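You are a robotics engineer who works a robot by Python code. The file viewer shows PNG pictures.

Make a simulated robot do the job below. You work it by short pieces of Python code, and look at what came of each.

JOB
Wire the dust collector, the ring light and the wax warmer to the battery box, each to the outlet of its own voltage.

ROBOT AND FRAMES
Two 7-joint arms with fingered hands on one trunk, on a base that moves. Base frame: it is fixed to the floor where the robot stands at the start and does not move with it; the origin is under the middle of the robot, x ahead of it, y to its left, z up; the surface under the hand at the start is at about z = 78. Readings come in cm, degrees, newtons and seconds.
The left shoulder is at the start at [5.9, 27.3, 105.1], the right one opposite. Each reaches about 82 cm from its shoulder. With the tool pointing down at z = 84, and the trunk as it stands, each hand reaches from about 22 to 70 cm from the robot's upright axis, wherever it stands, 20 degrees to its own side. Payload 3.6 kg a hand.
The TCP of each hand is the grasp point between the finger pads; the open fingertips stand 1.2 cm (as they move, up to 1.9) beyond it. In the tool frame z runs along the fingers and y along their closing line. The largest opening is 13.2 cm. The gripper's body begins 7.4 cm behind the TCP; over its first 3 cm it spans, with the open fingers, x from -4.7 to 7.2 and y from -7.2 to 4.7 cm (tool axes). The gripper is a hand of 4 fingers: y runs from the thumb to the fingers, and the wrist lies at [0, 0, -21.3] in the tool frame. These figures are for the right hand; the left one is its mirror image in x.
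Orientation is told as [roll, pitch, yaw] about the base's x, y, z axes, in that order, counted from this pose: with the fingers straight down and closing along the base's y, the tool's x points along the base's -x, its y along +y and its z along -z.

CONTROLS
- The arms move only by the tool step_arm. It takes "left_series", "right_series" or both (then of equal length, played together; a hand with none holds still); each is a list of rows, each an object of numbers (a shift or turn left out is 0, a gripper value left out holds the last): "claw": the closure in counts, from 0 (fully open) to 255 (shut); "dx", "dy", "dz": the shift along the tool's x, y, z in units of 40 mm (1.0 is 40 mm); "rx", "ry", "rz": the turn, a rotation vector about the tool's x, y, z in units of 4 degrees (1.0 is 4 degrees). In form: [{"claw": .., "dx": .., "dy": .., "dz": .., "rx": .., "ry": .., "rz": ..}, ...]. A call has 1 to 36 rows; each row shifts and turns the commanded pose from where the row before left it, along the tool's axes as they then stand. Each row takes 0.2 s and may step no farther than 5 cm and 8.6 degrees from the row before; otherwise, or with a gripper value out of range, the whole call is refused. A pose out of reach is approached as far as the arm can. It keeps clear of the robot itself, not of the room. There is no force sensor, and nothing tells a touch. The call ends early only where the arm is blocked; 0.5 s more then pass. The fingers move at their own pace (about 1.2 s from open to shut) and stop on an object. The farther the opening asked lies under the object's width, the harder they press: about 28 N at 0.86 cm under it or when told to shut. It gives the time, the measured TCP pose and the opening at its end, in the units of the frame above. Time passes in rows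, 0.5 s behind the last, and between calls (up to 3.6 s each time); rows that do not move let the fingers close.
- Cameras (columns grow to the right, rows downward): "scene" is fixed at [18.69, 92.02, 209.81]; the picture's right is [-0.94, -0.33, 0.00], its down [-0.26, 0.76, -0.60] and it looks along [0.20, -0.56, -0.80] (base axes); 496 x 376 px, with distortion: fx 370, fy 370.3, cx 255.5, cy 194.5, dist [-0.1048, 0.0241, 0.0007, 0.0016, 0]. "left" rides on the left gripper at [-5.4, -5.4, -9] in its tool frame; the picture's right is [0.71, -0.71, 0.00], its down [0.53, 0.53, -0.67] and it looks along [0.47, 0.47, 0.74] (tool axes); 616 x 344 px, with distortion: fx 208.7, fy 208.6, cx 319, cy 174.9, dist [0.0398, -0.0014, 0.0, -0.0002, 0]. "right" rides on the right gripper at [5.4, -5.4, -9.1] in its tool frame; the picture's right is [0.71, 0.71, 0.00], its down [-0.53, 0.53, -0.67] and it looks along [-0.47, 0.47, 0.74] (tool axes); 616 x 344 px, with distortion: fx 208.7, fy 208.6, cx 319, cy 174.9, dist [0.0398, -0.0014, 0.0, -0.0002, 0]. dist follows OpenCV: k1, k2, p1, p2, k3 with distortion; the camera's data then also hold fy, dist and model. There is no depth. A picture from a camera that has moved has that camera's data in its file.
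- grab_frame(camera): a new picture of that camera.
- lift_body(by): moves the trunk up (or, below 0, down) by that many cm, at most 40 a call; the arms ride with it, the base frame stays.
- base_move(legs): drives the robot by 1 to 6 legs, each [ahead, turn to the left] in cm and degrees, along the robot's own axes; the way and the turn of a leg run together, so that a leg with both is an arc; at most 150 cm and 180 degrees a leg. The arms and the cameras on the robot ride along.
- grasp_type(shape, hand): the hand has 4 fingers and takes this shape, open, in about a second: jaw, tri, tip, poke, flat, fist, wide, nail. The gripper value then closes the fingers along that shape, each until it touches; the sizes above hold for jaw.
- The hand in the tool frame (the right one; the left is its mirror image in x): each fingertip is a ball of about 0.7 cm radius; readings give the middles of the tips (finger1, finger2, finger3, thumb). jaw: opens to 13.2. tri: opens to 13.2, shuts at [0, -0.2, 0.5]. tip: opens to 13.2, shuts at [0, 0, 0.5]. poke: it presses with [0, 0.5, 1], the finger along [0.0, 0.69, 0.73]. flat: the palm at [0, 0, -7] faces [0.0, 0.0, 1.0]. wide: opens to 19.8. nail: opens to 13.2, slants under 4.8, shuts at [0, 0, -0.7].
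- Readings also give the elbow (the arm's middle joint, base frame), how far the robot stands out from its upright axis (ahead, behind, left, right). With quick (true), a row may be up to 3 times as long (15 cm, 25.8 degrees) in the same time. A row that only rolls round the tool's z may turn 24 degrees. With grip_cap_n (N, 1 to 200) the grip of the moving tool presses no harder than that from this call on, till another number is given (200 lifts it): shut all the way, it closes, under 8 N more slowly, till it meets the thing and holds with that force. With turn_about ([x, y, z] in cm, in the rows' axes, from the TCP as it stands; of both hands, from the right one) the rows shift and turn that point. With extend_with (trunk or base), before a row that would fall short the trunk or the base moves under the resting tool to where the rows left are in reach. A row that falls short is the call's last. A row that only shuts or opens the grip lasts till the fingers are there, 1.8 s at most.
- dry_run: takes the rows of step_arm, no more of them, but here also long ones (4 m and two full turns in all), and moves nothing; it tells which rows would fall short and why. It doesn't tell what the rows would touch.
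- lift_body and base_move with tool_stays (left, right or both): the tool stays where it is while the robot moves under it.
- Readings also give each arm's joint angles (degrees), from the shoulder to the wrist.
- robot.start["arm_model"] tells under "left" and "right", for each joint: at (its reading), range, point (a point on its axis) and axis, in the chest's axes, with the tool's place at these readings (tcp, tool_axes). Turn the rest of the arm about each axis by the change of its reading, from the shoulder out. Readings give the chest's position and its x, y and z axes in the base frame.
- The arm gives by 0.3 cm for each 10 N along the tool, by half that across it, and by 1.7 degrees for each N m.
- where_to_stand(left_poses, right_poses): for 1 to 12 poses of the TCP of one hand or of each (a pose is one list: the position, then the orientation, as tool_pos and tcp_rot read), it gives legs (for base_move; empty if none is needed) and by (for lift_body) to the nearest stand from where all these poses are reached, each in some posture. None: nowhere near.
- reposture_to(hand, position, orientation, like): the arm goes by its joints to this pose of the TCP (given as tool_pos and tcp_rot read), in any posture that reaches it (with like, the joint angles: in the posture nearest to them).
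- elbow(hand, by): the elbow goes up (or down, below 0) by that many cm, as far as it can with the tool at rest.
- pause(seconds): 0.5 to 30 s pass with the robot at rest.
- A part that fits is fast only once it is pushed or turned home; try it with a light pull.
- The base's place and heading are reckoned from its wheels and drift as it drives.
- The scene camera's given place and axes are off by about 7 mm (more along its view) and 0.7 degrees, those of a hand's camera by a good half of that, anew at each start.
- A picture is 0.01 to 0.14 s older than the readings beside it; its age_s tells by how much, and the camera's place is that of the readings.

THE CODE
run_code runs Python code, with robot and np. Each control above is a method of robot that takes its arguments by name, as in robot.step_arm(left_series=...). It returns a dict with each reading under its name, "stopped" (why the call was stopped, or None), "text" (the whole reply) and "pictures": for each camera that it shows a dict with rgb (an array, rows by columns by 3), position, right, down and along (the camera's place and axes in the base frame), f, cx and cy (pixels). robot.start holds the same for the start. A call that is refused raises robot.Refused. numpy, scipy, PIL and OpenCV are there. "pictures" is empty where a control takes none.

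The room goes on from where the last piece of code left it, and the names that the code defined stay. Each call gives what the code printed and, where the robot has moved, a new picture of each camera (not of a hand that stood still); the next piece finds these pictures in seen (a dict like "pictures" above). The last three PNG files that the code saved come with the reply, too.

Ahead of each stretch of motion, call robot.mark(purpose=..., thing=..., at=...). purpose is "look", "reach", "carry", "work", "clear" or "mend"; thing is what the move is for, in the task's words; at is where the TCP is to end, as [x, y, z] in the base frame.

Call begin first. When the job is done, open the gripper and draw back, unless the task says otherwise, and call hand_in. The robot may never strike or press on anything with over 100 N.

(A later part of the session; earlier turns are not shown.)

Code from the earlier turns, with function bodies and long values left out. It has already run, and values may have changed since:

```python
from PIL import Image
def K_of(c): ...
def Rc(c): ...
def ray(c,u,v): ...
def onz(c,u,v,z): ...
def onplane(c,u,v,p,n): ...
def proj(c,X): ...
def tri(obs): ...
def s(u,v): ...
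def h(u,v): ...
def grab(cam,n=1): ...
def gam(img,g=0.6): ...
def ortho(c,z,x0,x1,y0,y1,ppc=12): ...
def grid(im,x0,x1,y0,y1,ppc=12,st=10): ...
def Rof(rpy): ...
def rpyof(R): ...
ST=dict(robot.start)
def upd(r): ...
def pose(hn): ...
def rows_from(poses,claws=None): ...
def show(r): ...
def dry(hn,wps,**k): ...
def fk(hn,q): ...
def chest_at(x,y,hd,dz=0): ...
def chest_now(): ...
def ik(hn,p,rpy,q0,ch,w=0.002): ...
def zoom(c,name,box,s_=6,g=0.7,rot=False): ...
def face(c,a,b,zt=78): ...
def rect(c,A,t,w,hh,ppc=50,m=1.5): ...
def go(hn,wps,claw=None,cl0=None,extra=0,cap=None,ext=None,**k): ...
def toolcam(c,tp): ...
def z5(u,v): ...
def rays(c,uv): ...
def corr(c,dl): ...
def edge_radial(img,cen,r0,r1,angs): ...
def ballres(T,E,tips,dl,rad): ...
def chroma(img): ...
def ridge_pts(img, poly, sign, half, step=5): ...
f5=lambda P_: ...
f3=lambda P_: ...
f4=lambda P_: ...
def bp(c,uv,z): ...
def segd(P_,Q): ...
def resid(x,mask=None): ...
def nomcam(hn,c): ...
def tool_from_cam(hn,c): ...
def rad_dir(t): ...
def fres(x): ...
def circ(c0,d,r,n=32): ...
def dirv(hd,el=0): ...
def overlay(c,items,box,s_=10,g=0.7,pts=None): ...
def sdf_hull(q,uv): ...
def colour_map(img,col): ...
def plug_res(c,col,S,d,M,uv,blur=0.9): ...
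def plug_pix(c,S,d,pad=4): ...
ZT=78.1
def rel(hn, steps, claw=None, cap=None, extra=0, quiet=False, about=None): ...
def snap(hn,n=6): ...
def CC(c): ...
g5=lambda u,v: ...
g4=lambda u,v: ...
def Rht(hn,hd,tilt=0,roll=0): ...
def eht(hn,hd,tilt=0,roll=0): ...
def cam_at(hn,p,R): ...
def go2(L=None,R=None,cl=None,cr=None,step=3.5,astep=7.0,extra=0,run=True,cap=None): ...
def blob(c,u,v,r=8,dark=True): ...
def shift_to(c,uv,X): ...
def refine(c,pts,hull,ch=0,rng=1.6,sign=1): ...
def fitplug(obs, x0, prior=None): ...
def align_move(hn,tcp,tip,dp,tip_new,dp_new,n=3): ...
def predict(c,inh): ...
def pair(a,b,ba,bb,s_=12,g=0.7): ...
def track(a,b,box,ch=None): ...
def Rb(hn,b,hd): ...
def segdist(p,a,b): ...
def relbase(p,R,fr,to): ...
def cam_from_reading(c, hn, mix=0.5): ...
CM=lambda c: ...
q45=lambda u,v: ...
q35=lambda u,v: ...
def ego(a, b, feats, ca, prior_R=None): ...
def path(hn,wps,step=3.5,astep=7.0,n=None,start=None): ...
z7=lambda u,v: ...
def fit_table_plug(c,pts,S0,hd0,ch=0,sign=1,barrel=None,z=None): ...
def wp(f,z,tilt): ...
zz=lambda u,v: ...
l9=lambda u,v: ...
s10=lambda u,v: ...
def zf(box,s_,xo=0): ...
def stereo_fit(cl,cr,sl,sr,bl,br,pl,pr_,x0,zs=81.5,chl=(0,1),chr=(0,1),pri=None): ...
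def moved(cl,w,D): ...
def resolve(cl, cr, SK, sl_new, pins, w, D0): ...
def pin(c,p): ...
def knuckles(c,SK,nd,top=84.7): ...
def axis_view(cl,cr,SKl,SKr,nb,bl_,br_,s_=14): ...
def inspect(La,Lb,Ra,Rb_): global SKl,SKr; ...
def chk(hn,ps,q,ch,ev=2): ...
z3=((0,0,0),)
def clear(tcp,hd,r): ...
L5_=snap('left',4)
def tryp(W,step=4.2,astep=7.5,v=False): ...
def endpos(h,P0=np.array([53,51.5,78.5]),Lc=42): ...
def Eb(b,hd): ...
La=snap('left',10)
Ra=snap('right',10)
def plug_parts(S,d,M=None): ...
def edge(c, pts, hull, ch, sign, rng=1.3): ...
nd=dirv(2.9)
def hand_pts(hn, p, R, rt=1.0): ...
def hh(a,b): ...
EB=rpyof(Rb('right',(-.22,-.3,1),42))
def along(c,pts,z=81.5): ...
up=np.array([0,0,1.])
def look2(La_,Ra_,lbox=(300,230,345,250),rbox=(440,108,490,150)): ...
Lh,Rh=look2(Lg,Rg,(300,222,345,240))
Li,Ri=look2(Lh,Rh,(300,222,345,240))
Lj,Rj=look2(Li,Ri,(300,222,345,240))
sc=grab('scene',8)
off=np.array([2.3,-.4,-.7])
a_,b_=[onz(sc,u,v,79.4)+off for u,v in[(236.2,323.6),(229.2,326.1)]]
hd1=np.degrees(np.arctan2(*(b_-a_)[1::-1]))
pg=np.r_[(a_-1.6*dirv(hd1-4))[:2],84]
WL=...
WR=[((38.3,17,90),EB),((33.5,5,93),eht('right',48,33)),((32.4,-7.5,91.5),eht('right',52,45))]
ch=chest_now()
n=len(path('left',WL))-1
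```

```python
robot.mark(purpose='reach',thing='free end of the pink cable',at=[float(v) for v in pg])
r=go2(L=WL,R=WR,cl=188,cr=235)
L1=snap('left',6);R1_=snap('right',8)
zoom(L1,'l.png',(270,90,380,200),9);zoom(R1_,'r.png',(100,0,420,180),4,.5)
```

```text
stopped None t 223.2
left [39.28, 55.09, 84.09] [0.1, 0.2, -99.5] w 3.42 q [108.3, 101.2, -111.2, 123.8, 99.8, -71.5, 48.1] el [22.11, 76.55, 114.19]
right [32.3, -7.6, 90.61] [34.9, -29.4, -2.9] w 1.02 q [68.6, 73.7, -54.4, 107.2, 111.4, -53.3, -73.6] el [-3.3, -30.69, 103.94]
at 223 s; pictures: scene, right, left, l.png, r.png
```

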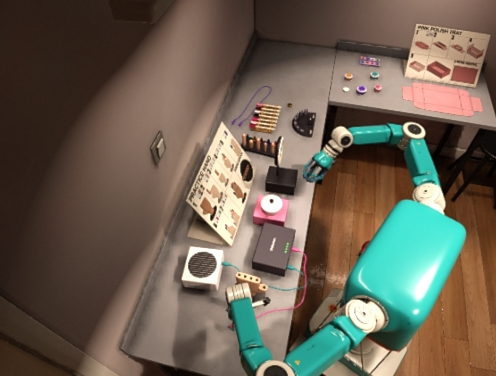

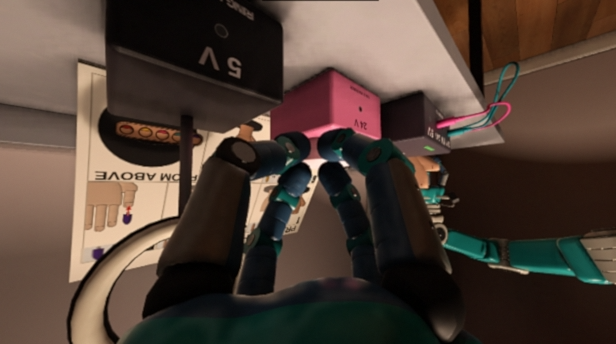

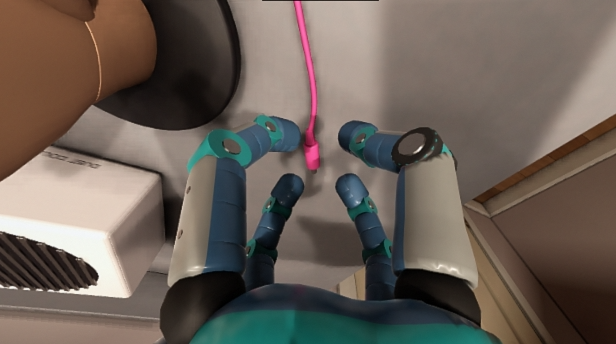

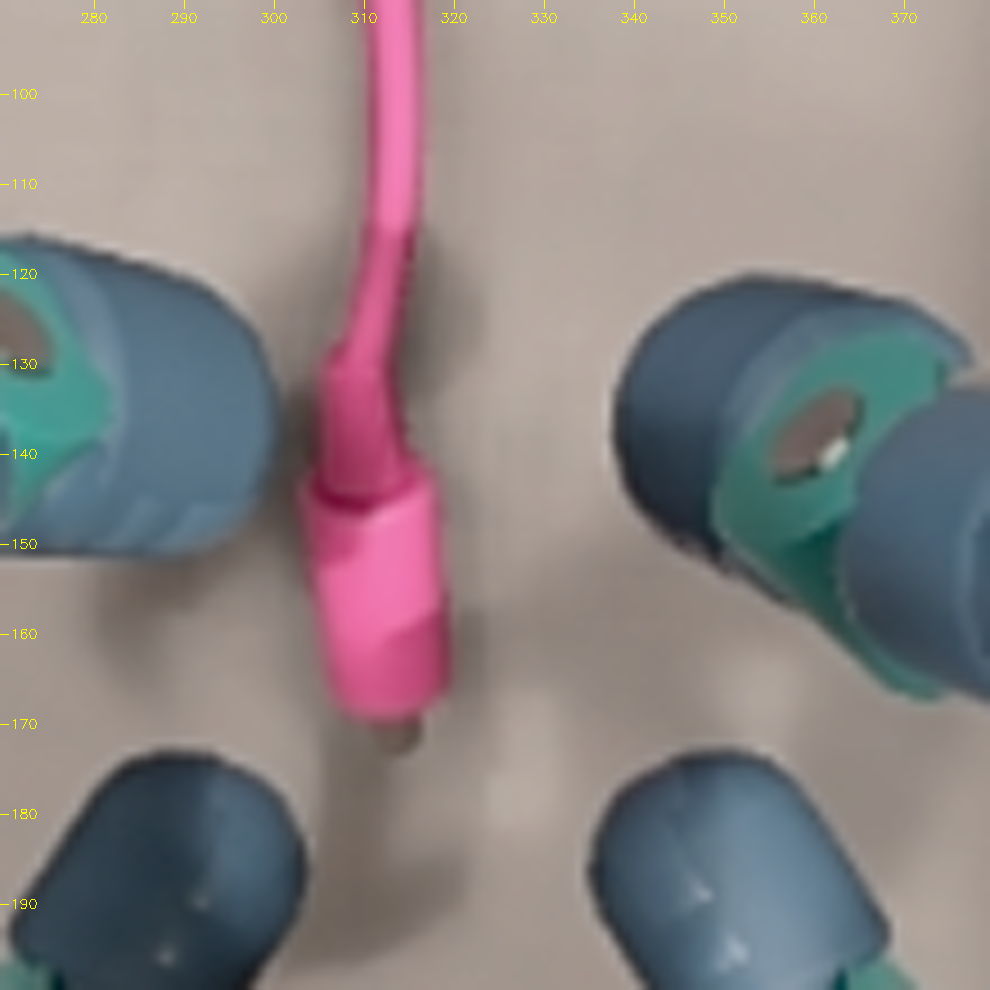

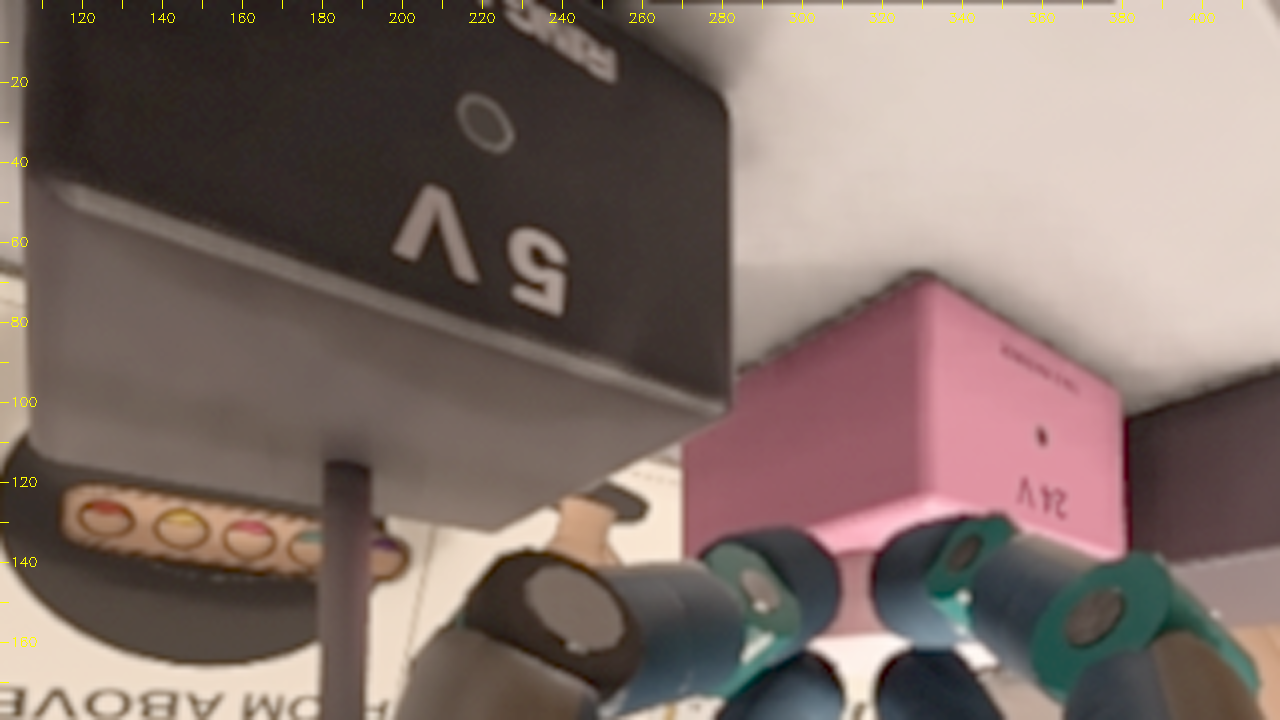

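```python
cL=CM(L1);Z=zf((270,90,380,200),9)
body=Z([(304,505),(318,590),(332,680),(435,490),(444,580),(450,670),(365,720),(420,712)]);rel_=Z([(323,380),(322,450),(392,370),(405,440),(340,345)])
x0=np.r_[41.3,55.7,ZT+.575,42,0];pri=(x0.copy(),np.array([1,1,0.01,20,0.05]))
x,sd,fu=fitplug([(cL,0,body,.4),(cL,1,rel_,.6),(cL,2,Z([(400,755),(378,735),(421,730)]),.6)],x0,pri);print(x,sd,np.round(fu,1),cL['tcp'][0])
Image.fromarray(overlay(cL,[(x[:3],dirv(x[3]))],(290,120,340,185),10)).save('l.png')
cord=np.array([onz(cL,u,v,78.35) for u,v in Z([(365,350),(392,230),(398,120),(393,0)])]);print(cord)
S4=x[:3];d4=dirv(x[3])
for hd in(36,40):
    tcp=S4-.5*d4-1.0*dirv(hd);print(hd,tcp,clear(tcp,hd,2.4))
cR=CM(R1_);Z=zf((100,0,420,180),4)
SKring=onz(cR,*Z([(486,123)])[0],81.45);SKwax=onz(cR,*Z([(1042,436)])[0],81.45);print('ring',SKring,'wax',SKwax)
e=[onz(cR,*p,84.6) for p in Z([(70,195),(400,310),(725,408),(495,533),(35,455)])];print(np.array(e),np.degrees(np.arctan2(*(e[2]-e[0])[1::-1]))-90)
e=[onz(cR,*p,78.1) for p in Z([(925,268),(1120,395),(740,372)])];print(np.array(e),np.degrees(np.arctan2(*(e[1]-e[0])[1::-1]))-90)
```

```text
[41.22 55.64 78.68 39.79  0.  ] [0.03 0.03 0.01 0.69 0.05] [ 1.   0.5  0.3  0.6  0.9  0.2  1.4  0.4  0.3  0.9  1.1  0.8  3.4  0.1 -1.  -0.5 -0.1 -0.1  0.1 -0.1  0. ] [39.23 55.04 84.12]
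[[40.2  54.89 78.35]
 [39.13 54.44 78.35]
 [38.33 53.95 78.35]
 [37.58 53.39 78.35]]
36 [40.03 54.73 78.68] [0.38 0.47 0.46 1.15]
40 [40.07 54.67 78.68] [0.43 0.42 0.27 1.32]
ring [38.23 -9.9  81.45] wax [37.52  8.32 81.45]
[[ 39.63 -14.47  84.6 ]
 [ 39.26 -10.78  84.6 ]
 [ 38.1   -4.94  84.6 ]
 [ 51.36  -3.08  84.6 ]
 [ 52.83 -13.13  84.6 ]] 9.083953056329761
[[38.18  2.63 78.1 ]
 [37.29 14.48 78.1 ]
 [47.06  3.63 78.1 ]] 4.302206046439792
at 223 s; pictures: l.png
```

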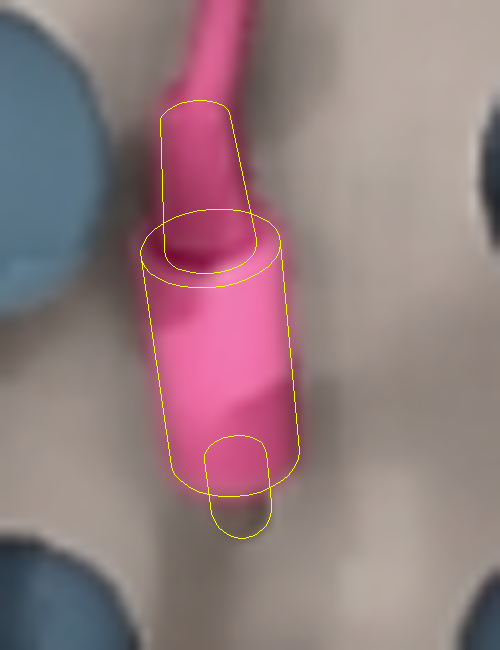

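```python
tg=np.r_[(S4-.5*d4-1.05*dirv(34))[:2],79.27];print(tg,clear(tg,34,2.4))
robot.mark(purpose='reach',thing='free end of the pink cable',at=[float(v) for v in tg])
D=tg-cL['tcp'][0];print(D)
r=rel('left',[((D[0]*.6,D[1]*.6,D[2]*.3),(0,0,-1.5)),((D[0]*.4,D[1]*.4,D[2]*.35),),((0,0,D[2]*.25),),((0,0,D[2]*.1),)],claw=190)
L2=snap('left',4);print(CM(L2)['tcp'][0])
Image.fromarray(pair(L2,L5_,(270,110,370,230),(270,110,370,230),6)).save('l.png')
```

```text
[39.96 54.73 79.27] [0.35 0.48 0.55 1.06]
[ 0.74 -0.31 -4.85]
stopped None t 224.4 left [40.09, 54.63, 79.25] [0.3, 0.2, -100.9] w 3.35 [[-2.31, 0.01, 0.5], [-0.03, 2.44, 0.54], [2.29, 0.05, 0.43], [0.0, -2.46, 0.53]]
[40.07 54.61 79.29]
at 224 s; pictures: scene, left, l.png
```

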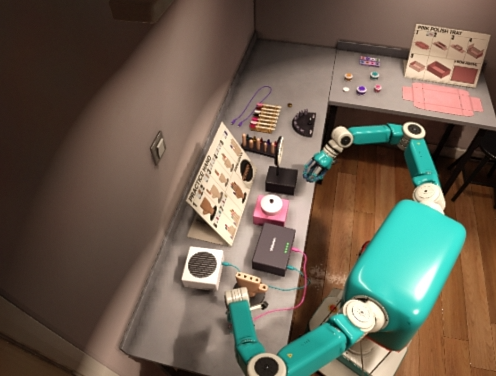

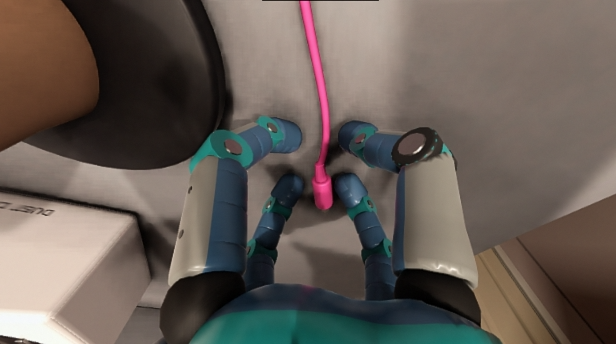

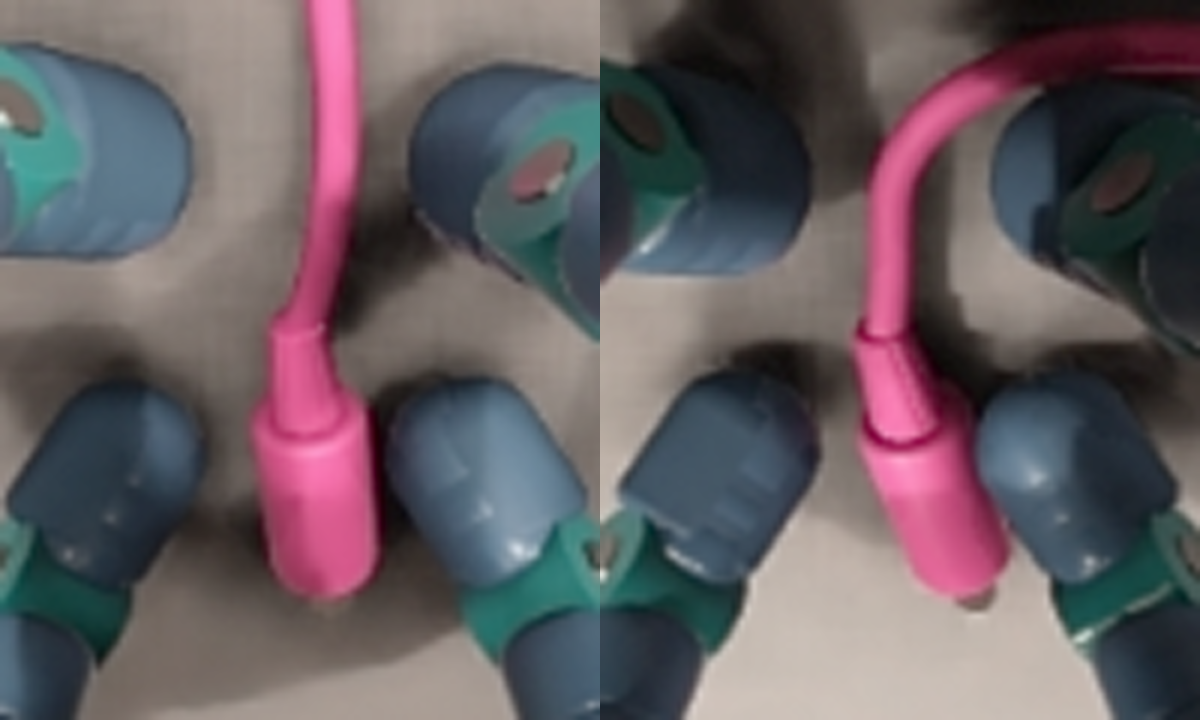

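```python
r=rel('left',[(0.15*dirv(124),),z3,z3,z3,z3],claw=[195,206,219,235,255],cap=15,extra=1)
L3=snap('left',4)
zoom(L3,'l.png',(250,100,390,250),6)
```

```text
stopped None t 235.9 left [39.94, 54.86, 79.35] [0.2, 0.2, -100.9] w 1.5 [[-0.62, 0.05, 0.25], [0.02, 1.06, 0.25], [0.9, 0.01, 0.37], [0.02, -0.95, 0.36]]
at 236 s; pictures: scene, left, l.png
```

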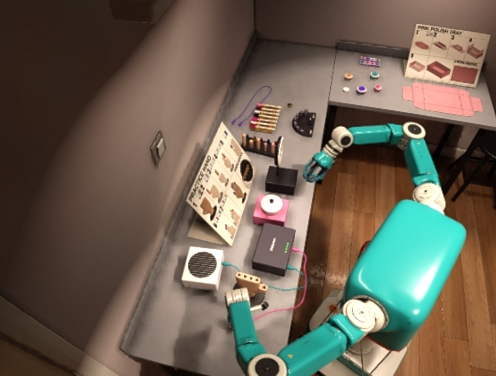

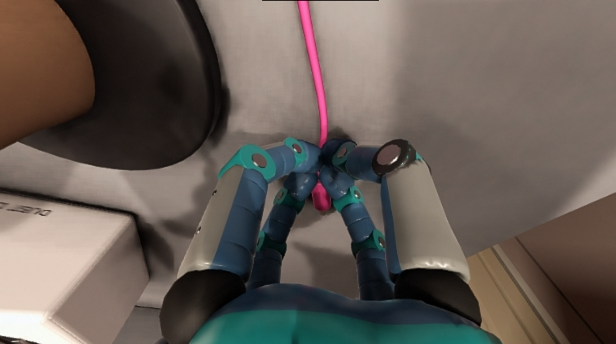

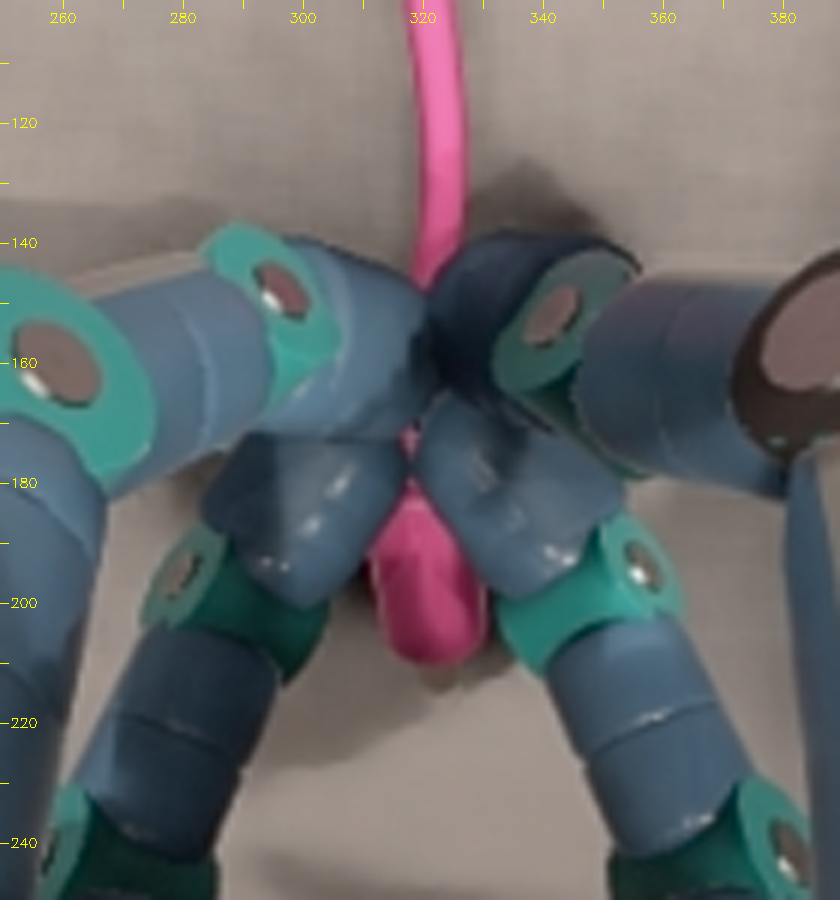

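```python
ndw=dirv(6);pw=np.r_[(np.array([37.5,8.1,0])-7.0*ndw)[:2],82.25]
W=[((39,54.5,85),eht('left',33)),((29,49,99),eht('left',22)),((25.5,33,102),eht('left',10)),((26,15,96),eht('left',6)),((29.8,7.6,86),eht('left',6)),(pw,eht('left',6))]
ch=chest_now();tryp(W,step=3.4)
chk('left',path('left',W),np.array(ST['left_joint angles']),ch,3)
print(min(hh(hand_pts('left',*a),hand_pts('right',*pose('right')))[0] for a in path('left',W)))
```

```text
26 min [ 102.   15. -113.   77.   95.  -93.   46.] max [132. 106. -88. 136. 130. -63.  66.] err 0.0 every row is in reach left fingertips at the last pose, as n
0 [39.9 54.9 79.4] [ 102.   97. -113.  122.   95.  -63.   48.] 0.0 [ 24.  76. 113.]
3 [37.9 54.1 87.7] [ 111.  103. -107.  126.  104.  -77.   46.] 0.0 [ 21.  77. 115.]
6 [32.1 51.6 95.8] [123. 105. -98. 134. 115. -90.  50.] 0.0 [ 19.  78. 116.]
9 [ 27.3  44.6 100.6] [130.  93. -91. 136. 127. -91.  58.] 0.0 [ 23.  73. 120.]
12 [ 25.5  34.6 102. ] [132.  72. -88. 128. 130. -84.  64.] 0.0 [ 27.  63. 124.]
15 [ 25.6  24.5 100.5] [130.  52. -88. 115. 127. -80.  66.] 0.0 [ 30.  53. 125.]
18 [26.  15.2 96.1] [127.  34. -91.  99. 123. -76.  65.] 0.0 [ 30.  43. 123.]
21 [28.8  8.6 89. ] [121.  20. -96.  82. 119. -73.  59.] 0.0 [ 30.  37. 118.]
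24 [30.5  7.4 82.2] [ 115.   15. -100.   77.  116.  -68.   57.] 0.0 [ 31.  35. 113.]
7.87
at 238 s; pictures: scene
```

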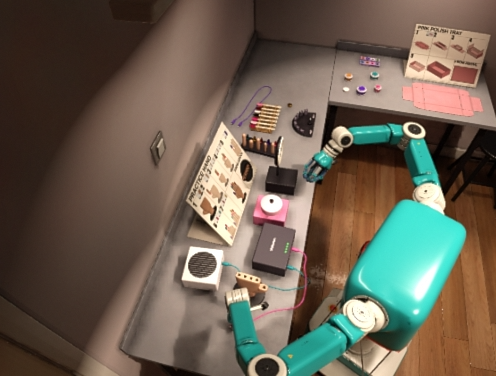

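```python
robot.mark(purpose='carry',thing='pink cable plug to the wax warmer',at=[float(v) for v in pw])
r=rel('left',[((0,0,1.0),),((-.2,-.1,1.8),)])
im=r['pictures']['left']['rgb'].astype(int);pinkness=(im[198:207,316:325,0]-im[198:207,316:325,1]).mean();print(pinkness)
if r['left_grip_width']>0.5 and pinkness>40:
    W[0]=((37.5,54,88),eht('left',32));r=go2(L=W,step=3.4)
La=snap('left',10);Ra=snap('right',10)
Image.fromarray(pair(La,Ra,(295,180,345,240),(348,75,408,135),12,.6)).save('l.png')
```

```text
stopped None t 238.9 left [39.7, 54.7, 81.92] [0.1, 0.2, -100.9] w 1.2 [[-0.42, -0.02, 0.09], [0.02, 1.02, 0.48], [0.95, -0.03, 0.4], [-0.02, -0.86, 0.32]]
Traceback (most recent call last):
  File "code133", line 4, in <module>
    im=r['pictures']['left']['rgb'].astype(int);pinkness=(im[198:207,316:325,0]-im[198:207,316:325,1]).mean();print(pinkness)
       ~~~~~~~~~~~~~^^^^^^^^
KeyError: 'left'
at 239 s; pictures: scene, left
```

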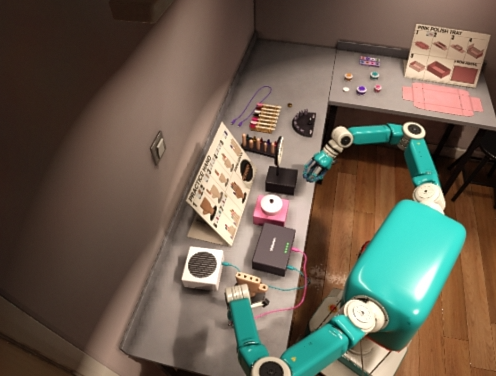

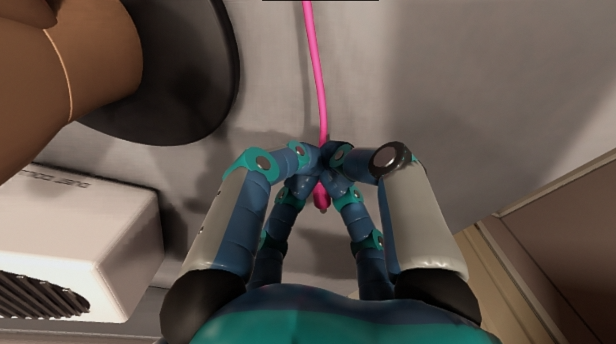

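```python
W[0]=((37.5,54,88),eht('left',32));r=go2(L=W,step=3.4)
La=snap('left',10);Ra=snap('right',10)
Image.fromarray(pair(La,Ra,(295,180,345,240),(348,75,408,135),12,.6)).save('l.png')
```

```text
stopped None t 246.0
left [30.54, 7.36, 82.61] [0.0, -0.3, -128.8] w 0.73 q [117.7, 15.8, -101.9, 77.7, 118.9, -66.5, 56.3] el [30.3, 34.73, 114.15]
right [32.26, -7.62, 90.65] [34.9, -29.4, -2.9] w 1.02 q [69.2, 74.2, -54.1, 107.5, 111.8, -53.7, -73.3] el [-3.72, -30.61, 103.53]
at 246 s; pictures: scene, left, l.png
```

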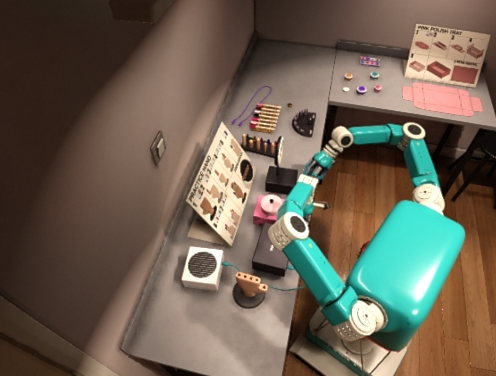

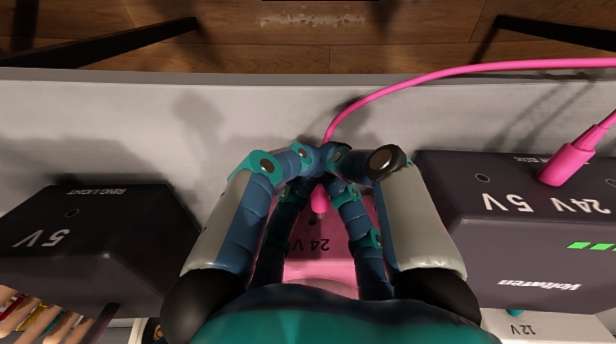

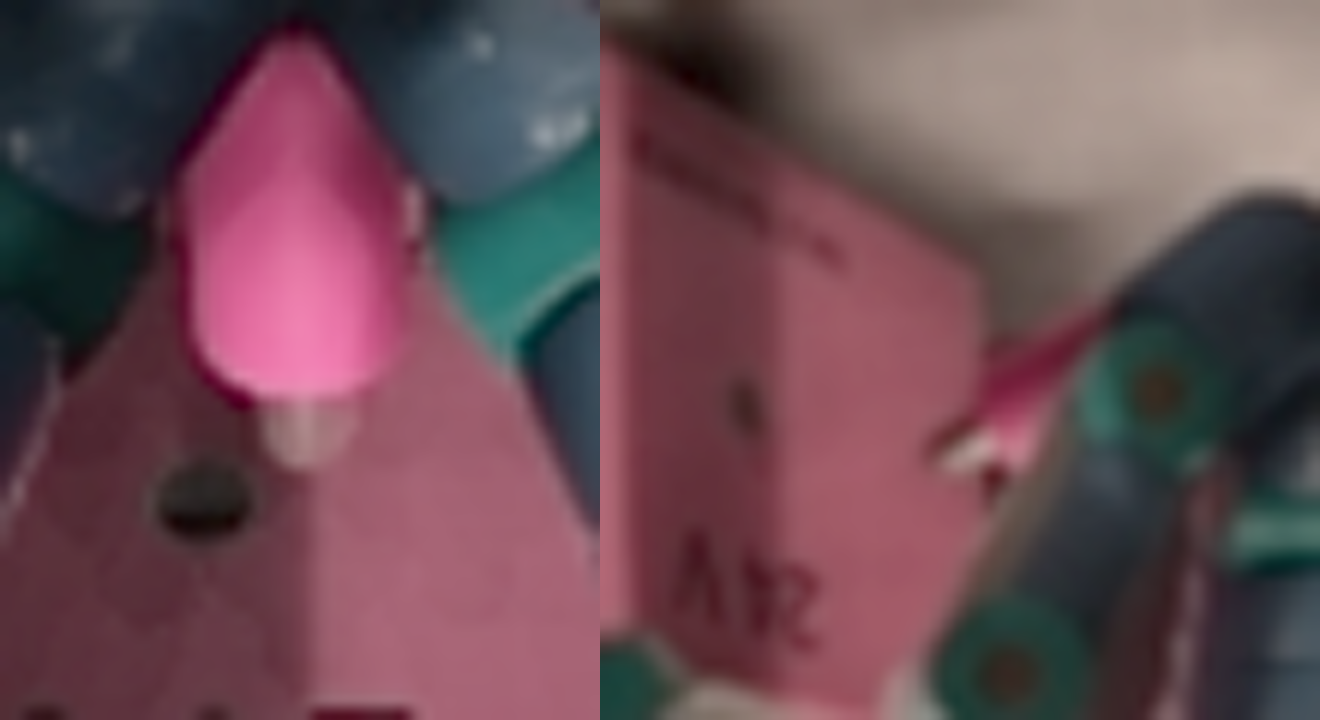

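```python
cl_,cr_=CM(La),CM(Ra);ZL=zf((295,180,345,240),12);ZR=zf((348,75,408,135),12,600)
sl=blob(La,*ZL([(204,497)])[0],7)[:2];sr=blob(Ra,*ZR([(745,410)])[0],4.5)[:2];print(sl,sr,ZL([(204,497)]),ZR([(745,410)]))
print(tri([(cl_,*sl),(cr_,*sr)]),[onz(cl_,*sl,z) for z in(81.3,81.5)])
zoom(La,'l.png',(260,200,400,300),8,.6);zoom(Ra,'r.png',(300,50,440,150),9,.6)
```

```text
(np.float64(311.68401165928964), np.float64(221.62485155996978)) (np.float64(359.59605911330044), np.float64(108.60591133004925)) [(311.5, 220.91666666666666)] [(359.5833333333333, 108.66666666666666)]
(array([37.11,  7.57, 81.7 ]), [0.11, 0.11]) [array([37.47,  7.59, 81.3 ]), array([37.19,  7.57, 81.5 ])]
at 246 s; pictures: l.png, r.png
```

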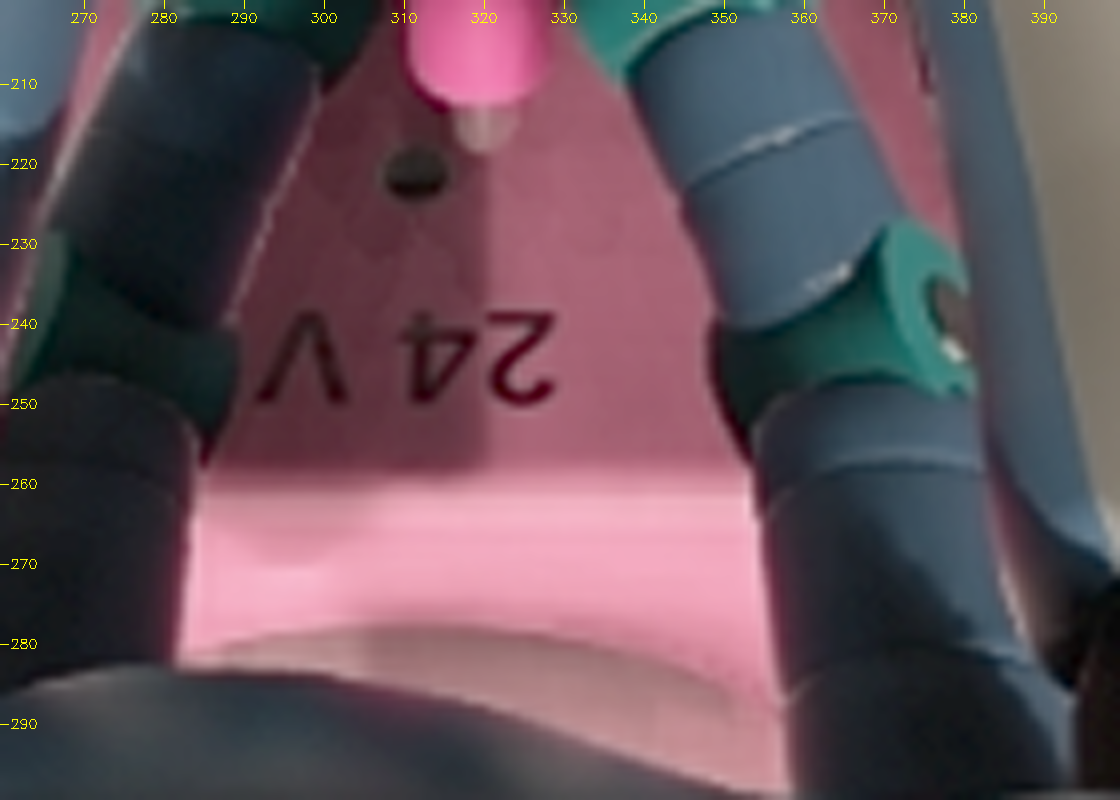

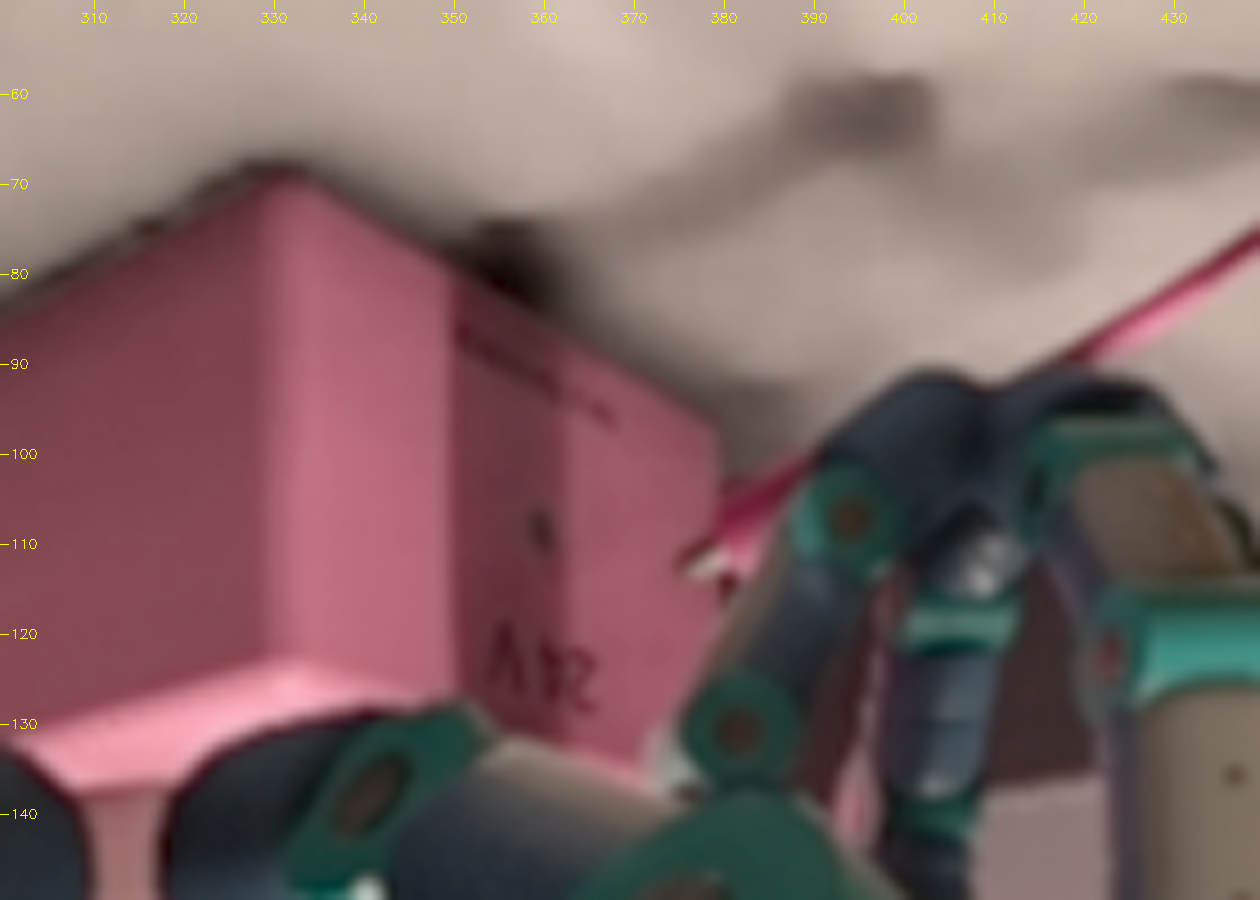

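```python
sl=(311.6,221.2)
SK=onz(cl_,*sl,81.45);cr2,e=shift_to(cr_,sr,SK);print(SK,e)
dome=tri([(cl_,*ZL([(309,425)])[0]),(cr2,*ZR([(957,448)])[0])]);print('dome',dome)
x=np.r_[32.1,7.5,81.9,8,14]
hl=proj(cl_,plug_parts(x[:3],dirv(x[3],x[4]))[0]);hr=proj(cr2,plug_parts(x[:3],dirv(x[3],x[4]))[0])
bl=ZL([(182,200),(188,280),(196,340),(406,240),(403,300),(397,355),(250,396),(300,404),(360,393)]);pl=ZL([(262,425),(308,472),(356,425)])
b1=edge(cr2,ZR([(1010,352),(1035,340),(1060,328),(1085,315)]),hr,(0,1,0),1);b2=ZR([(972,400),(1015,470)]);pr_=ZR([(931,455),(957,425),(975,474)])
xx,sd,fu=fitplug([(cl_,0,bl,.4),(cr2,0,b1,.25),(cr2,0,b2,.6),(cl_,2,pl,.3),(cr2,2,pr_,.5)],x);print(xx,sd,np.round(fu,1),'tip',xx[:3]+3.1*dirv(xx[3],xx[4]),cl_['tcp'][0])
Image.fromarray(np.hstack([overlay(cl_,[(xx[:3],dirv(xx[3],xx[4]))],(295,180,345,240),12,.5,pts=[SK]),overlay(cr2,[(xx[:3],dirv(xx[3],xx[4]))],(348,75,408,135),12,.5,pts=[SK,np.array([SK,SK-6*ndw])])])).save('l.png')
Z=zf((260,200,400,300),8);a_,b_=[onz(cl_,*p,84.5) for p in Z([(205,490),(750,488)])];print('face normal',np.degrees(np.arctan2(*(b_-a_)[1::-1]))-90,a_,b_)
print('pot foot',[onz(cl_,*p,84.7) for p in Z([(200,652),(450,624),(730,685)])])
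```

```text
[37.21  7.57 81.45] [-0.02 -0.11 -0.3 ]
dome (array([35.08,  8.03, 82.33]), [0.06, 0.06])
[32.38  7.51 81.79 10.86 12.37] [0.02 0.05 0.04 1.16 1.37] [ 0.8  1.5  1.3  2.7  1.2  0.4 -0.4 -0.1  0.8  7.4 -0.7 -0.  -0.  -0.3 -1.3  0.4  0.2  0.3 -0.7  0.3 -0.6] tip [35.35  8.08 82.45] [30.61  7.45 82.67]
face normal 6.793527199209933 [37.88  5.81 84.5 ] [37.3  10.65 84.5 ]
pot foot [array([40.83,  5.8 , 84.7 ]), array([39.93,  8.22, 84.7 ]), array([41.03, 11.23, 84.7 ])]
at 246 s; pictures: l.png
```

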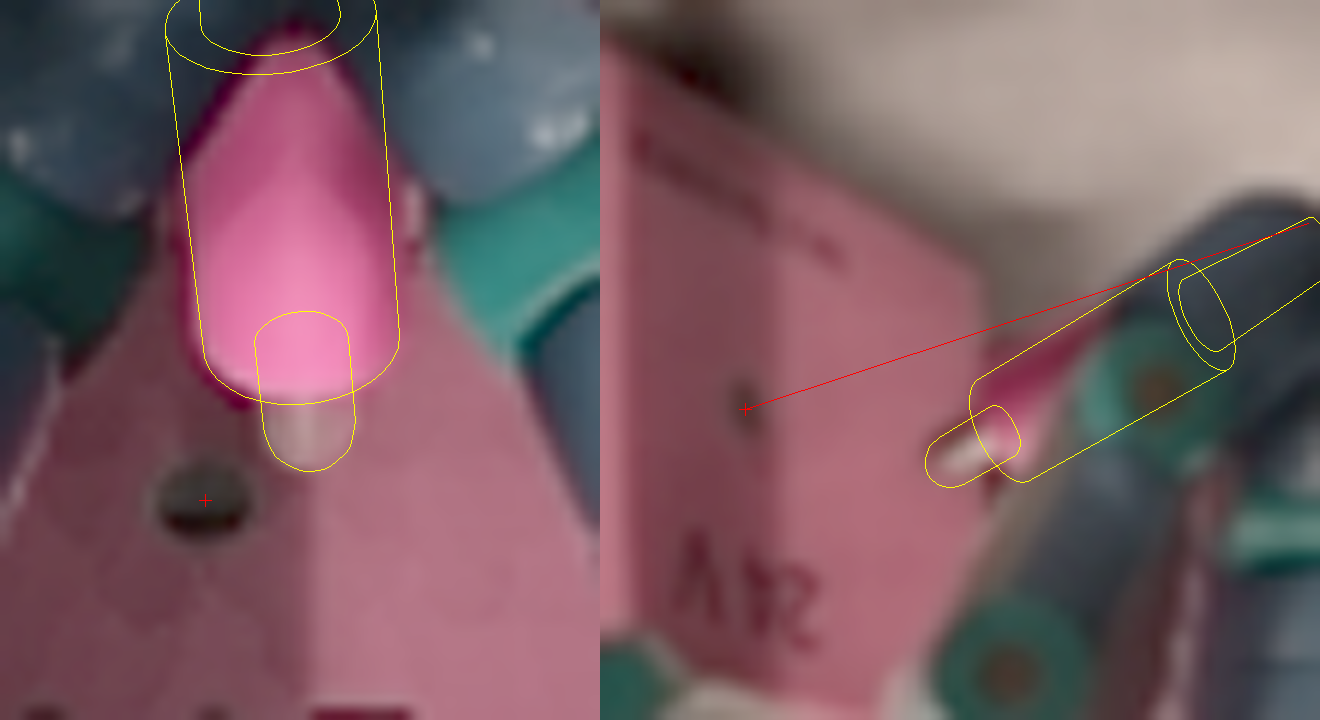

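```python
nd=dirv(6.8);lt=np.cross(up,nd);dp=dirv(10,12);tip=np.array([35.35,8.07,82.42])
p0,R0=cl_['tcp'];inh=(R0.T@(tip-3.1*dp-p0),R0.T@dp);print(inh)
st=align_move('left',p0,tip,dp,SK-0.3*nd,dirv(8,6),3)
robot.mark(purpose='work',thing='pink plug into the wax warmer',at=[float(v) for v in p0+sum(s[0] for s in st)])
r=rel('left',st,extra=1)
Lb=snap('left',10);Rb1=snap('right',10)
c=CM(Lb);S_,d_=predict(c,inh);print(c['tcp'][0],S_+3.1*d_,d_);knuckles(c,SK,nd)
Image.fromarray(np.hstack([overlay(c,[(S_,d_)],(295,180,345,240),12,.5,pts=[SK]),overlay(dict(cr2,rgb=Rb1['rgb']),[(S_,d_)],(348,75,408,135),12,.5,pts=[SK])])).save('l.png')
Image.fromarray(pair(Lb,Rb1,(300,195,340,235),(348,88,388,128),16,.5)).save('r.png')
```

```text
(array([1.18, 1.3 , 0.89]), array([ 0.74,  0.64, -0.21]))
move [ 1.59 -0.37 -0.47] [-0.63  5.97 -1.95]
stopped None t 247.4 left [32.13, 6.93, 81.93] [-4.3, -4.4, -130.9] w 0.73 [[-0.33, -0.03, 0.26], [0.01, 0.92, 0.35], [0.83, 0.0, 0.44], [-0.01, -0.72, 0.33]]
[32.18  6.92 81.96] [36.88  7.35 81.22] [0.99 0.13 0.11]
knuckle: to face 2.16, over top 0.15
knuckle: to face 1.89, over top 0.15
at 248 s; pictures: scene, left, l.png, r.png
```

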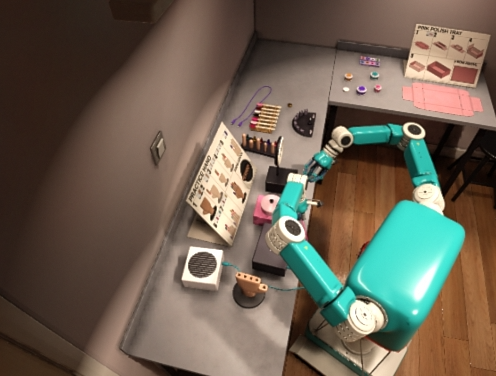

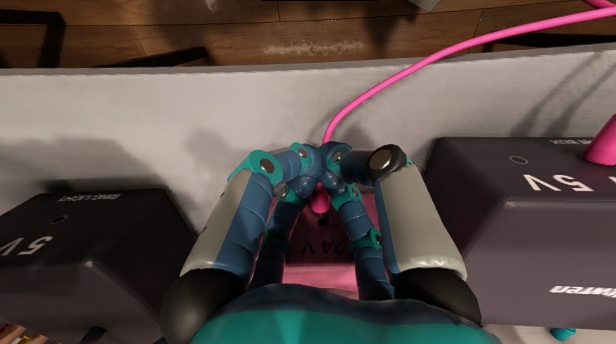

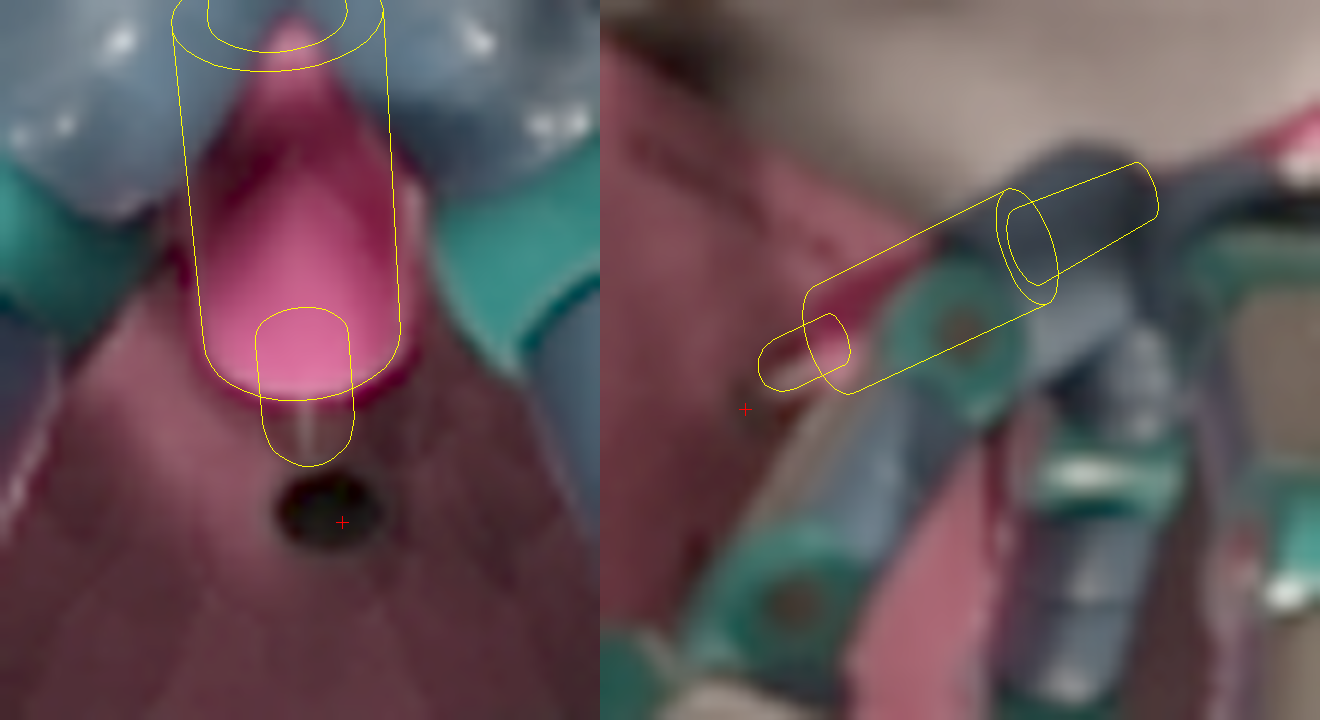

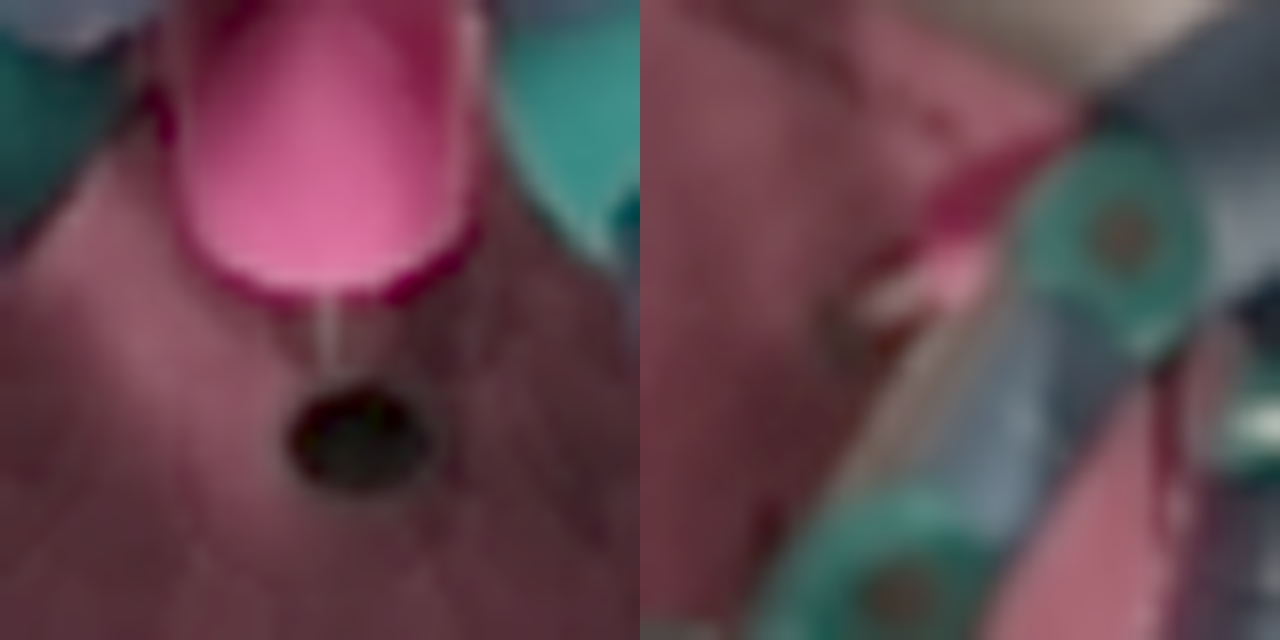

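```python
pa,pb=pin(Ra,(394,107.2)),pin(Rb1,(377.8,102.2));print(pa,pb,track(Ra,Rb1,(322,64,345,80)))
sl2=blob(Lb,322,222.1,7)[:2];print(sl2)
# pin's place in the tool frame: on the ray, 0.8 cm off the finger's plane toward the camera
p0,R0=cl_['tcp']
for t in([1,0,0],[0,1,0]):
    n_=np.cross(R0@np.array(t,float),R0[:,2]);n_*=np.sign((cr2['position']-p0)@n_);X=onplane(cr2,*pa,p0+.8*n_,n_);print(t,R0.T@(X-p0))
```

```text
[394.17 107.16] [377.78 102.31] (array([-0.16,  0.08]), 0.0)
(np.float64(322.1455912508544), np.float64(221.9535201640465))
[1, 0, 0] [3.68 0.8  1.1 ]
[0, 1, 0] [-0.8   2.48 -0.61]
at 248 s; pictures: none, as the robot has not moved
```

```python
w=sum(s[1] for s in st);D0=sum(s[0] for s in st)
c=resolve(cl_,cr2,SK,np.array(sl2)-[0,.2],[(pa,pb,np.array([-.8,2.48,-.61]))],w,D0)
S_,d_=predict(c,inh);t_=S_+3.1*d_-SK;print('tip to hole: along',t_@nd,'left',t_@lt,'up',t_[2])
c2,e=shift_to(CM(Lb),sl2,SK);X,res=tri([(c2,*ZL([(309,423)])[0]),(cr2,*ZR([(790,372)])[0])]);t_=X+.275*d_-SK;print(t_@nd,t_@lt,t_[2],res)
```

```text
shift [ 1.58 -0.49 -0.63] [-0.   1.2 -0.7  1.1]
tip to hole: along -0.32295119297781694 left -0.11159256134076957 up -0.15771108553350643
-0.34320771833139935 -0.10127199226792383 -0.13909099965260907 [0.03, 0.03]
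at 248 s; pictures: none, as the robot has not moved
```

```python
r=rel('left',[(0.11*lt+0.15*up+0.1*nd,),(0.25*nd,),(0.25*nd,)],extra=1)
Lc=snap('left',10);Rc1=snap('right',10)
Image.fromarray(pair(Lc,Rc1,(300,195,340,235),(348,88,388,128),16,.5)).save('r.png')
print('label',track(Lb,Lc,(298,238,345,256)),'box',track(Rb1,Rc1,(322,64,345,80)),'pin',pb,pin(Rc1,(373,103.5)))
zoom(Rc1,'l.png',(150,30,450,200),4,.6)
```

```text
stopped None t 250.6 left [32.69, 7.11, 82.18] [-4.2, -4.4, -130.8] w 0.73 [[-0.33, -0.03, 0.26], [0.01, 0.92, 0.35], [0.83, 0.0, 0.44], [-0.01, -0.72, 0.33]]
label (array([-2.44, -6.48]), 0.2) box (array([0.01, 0.41]), 0.01) pin [377.78 102.31] [374.34 105.74]
at 251 s; pictures: scene, left, r.png, l.png
```

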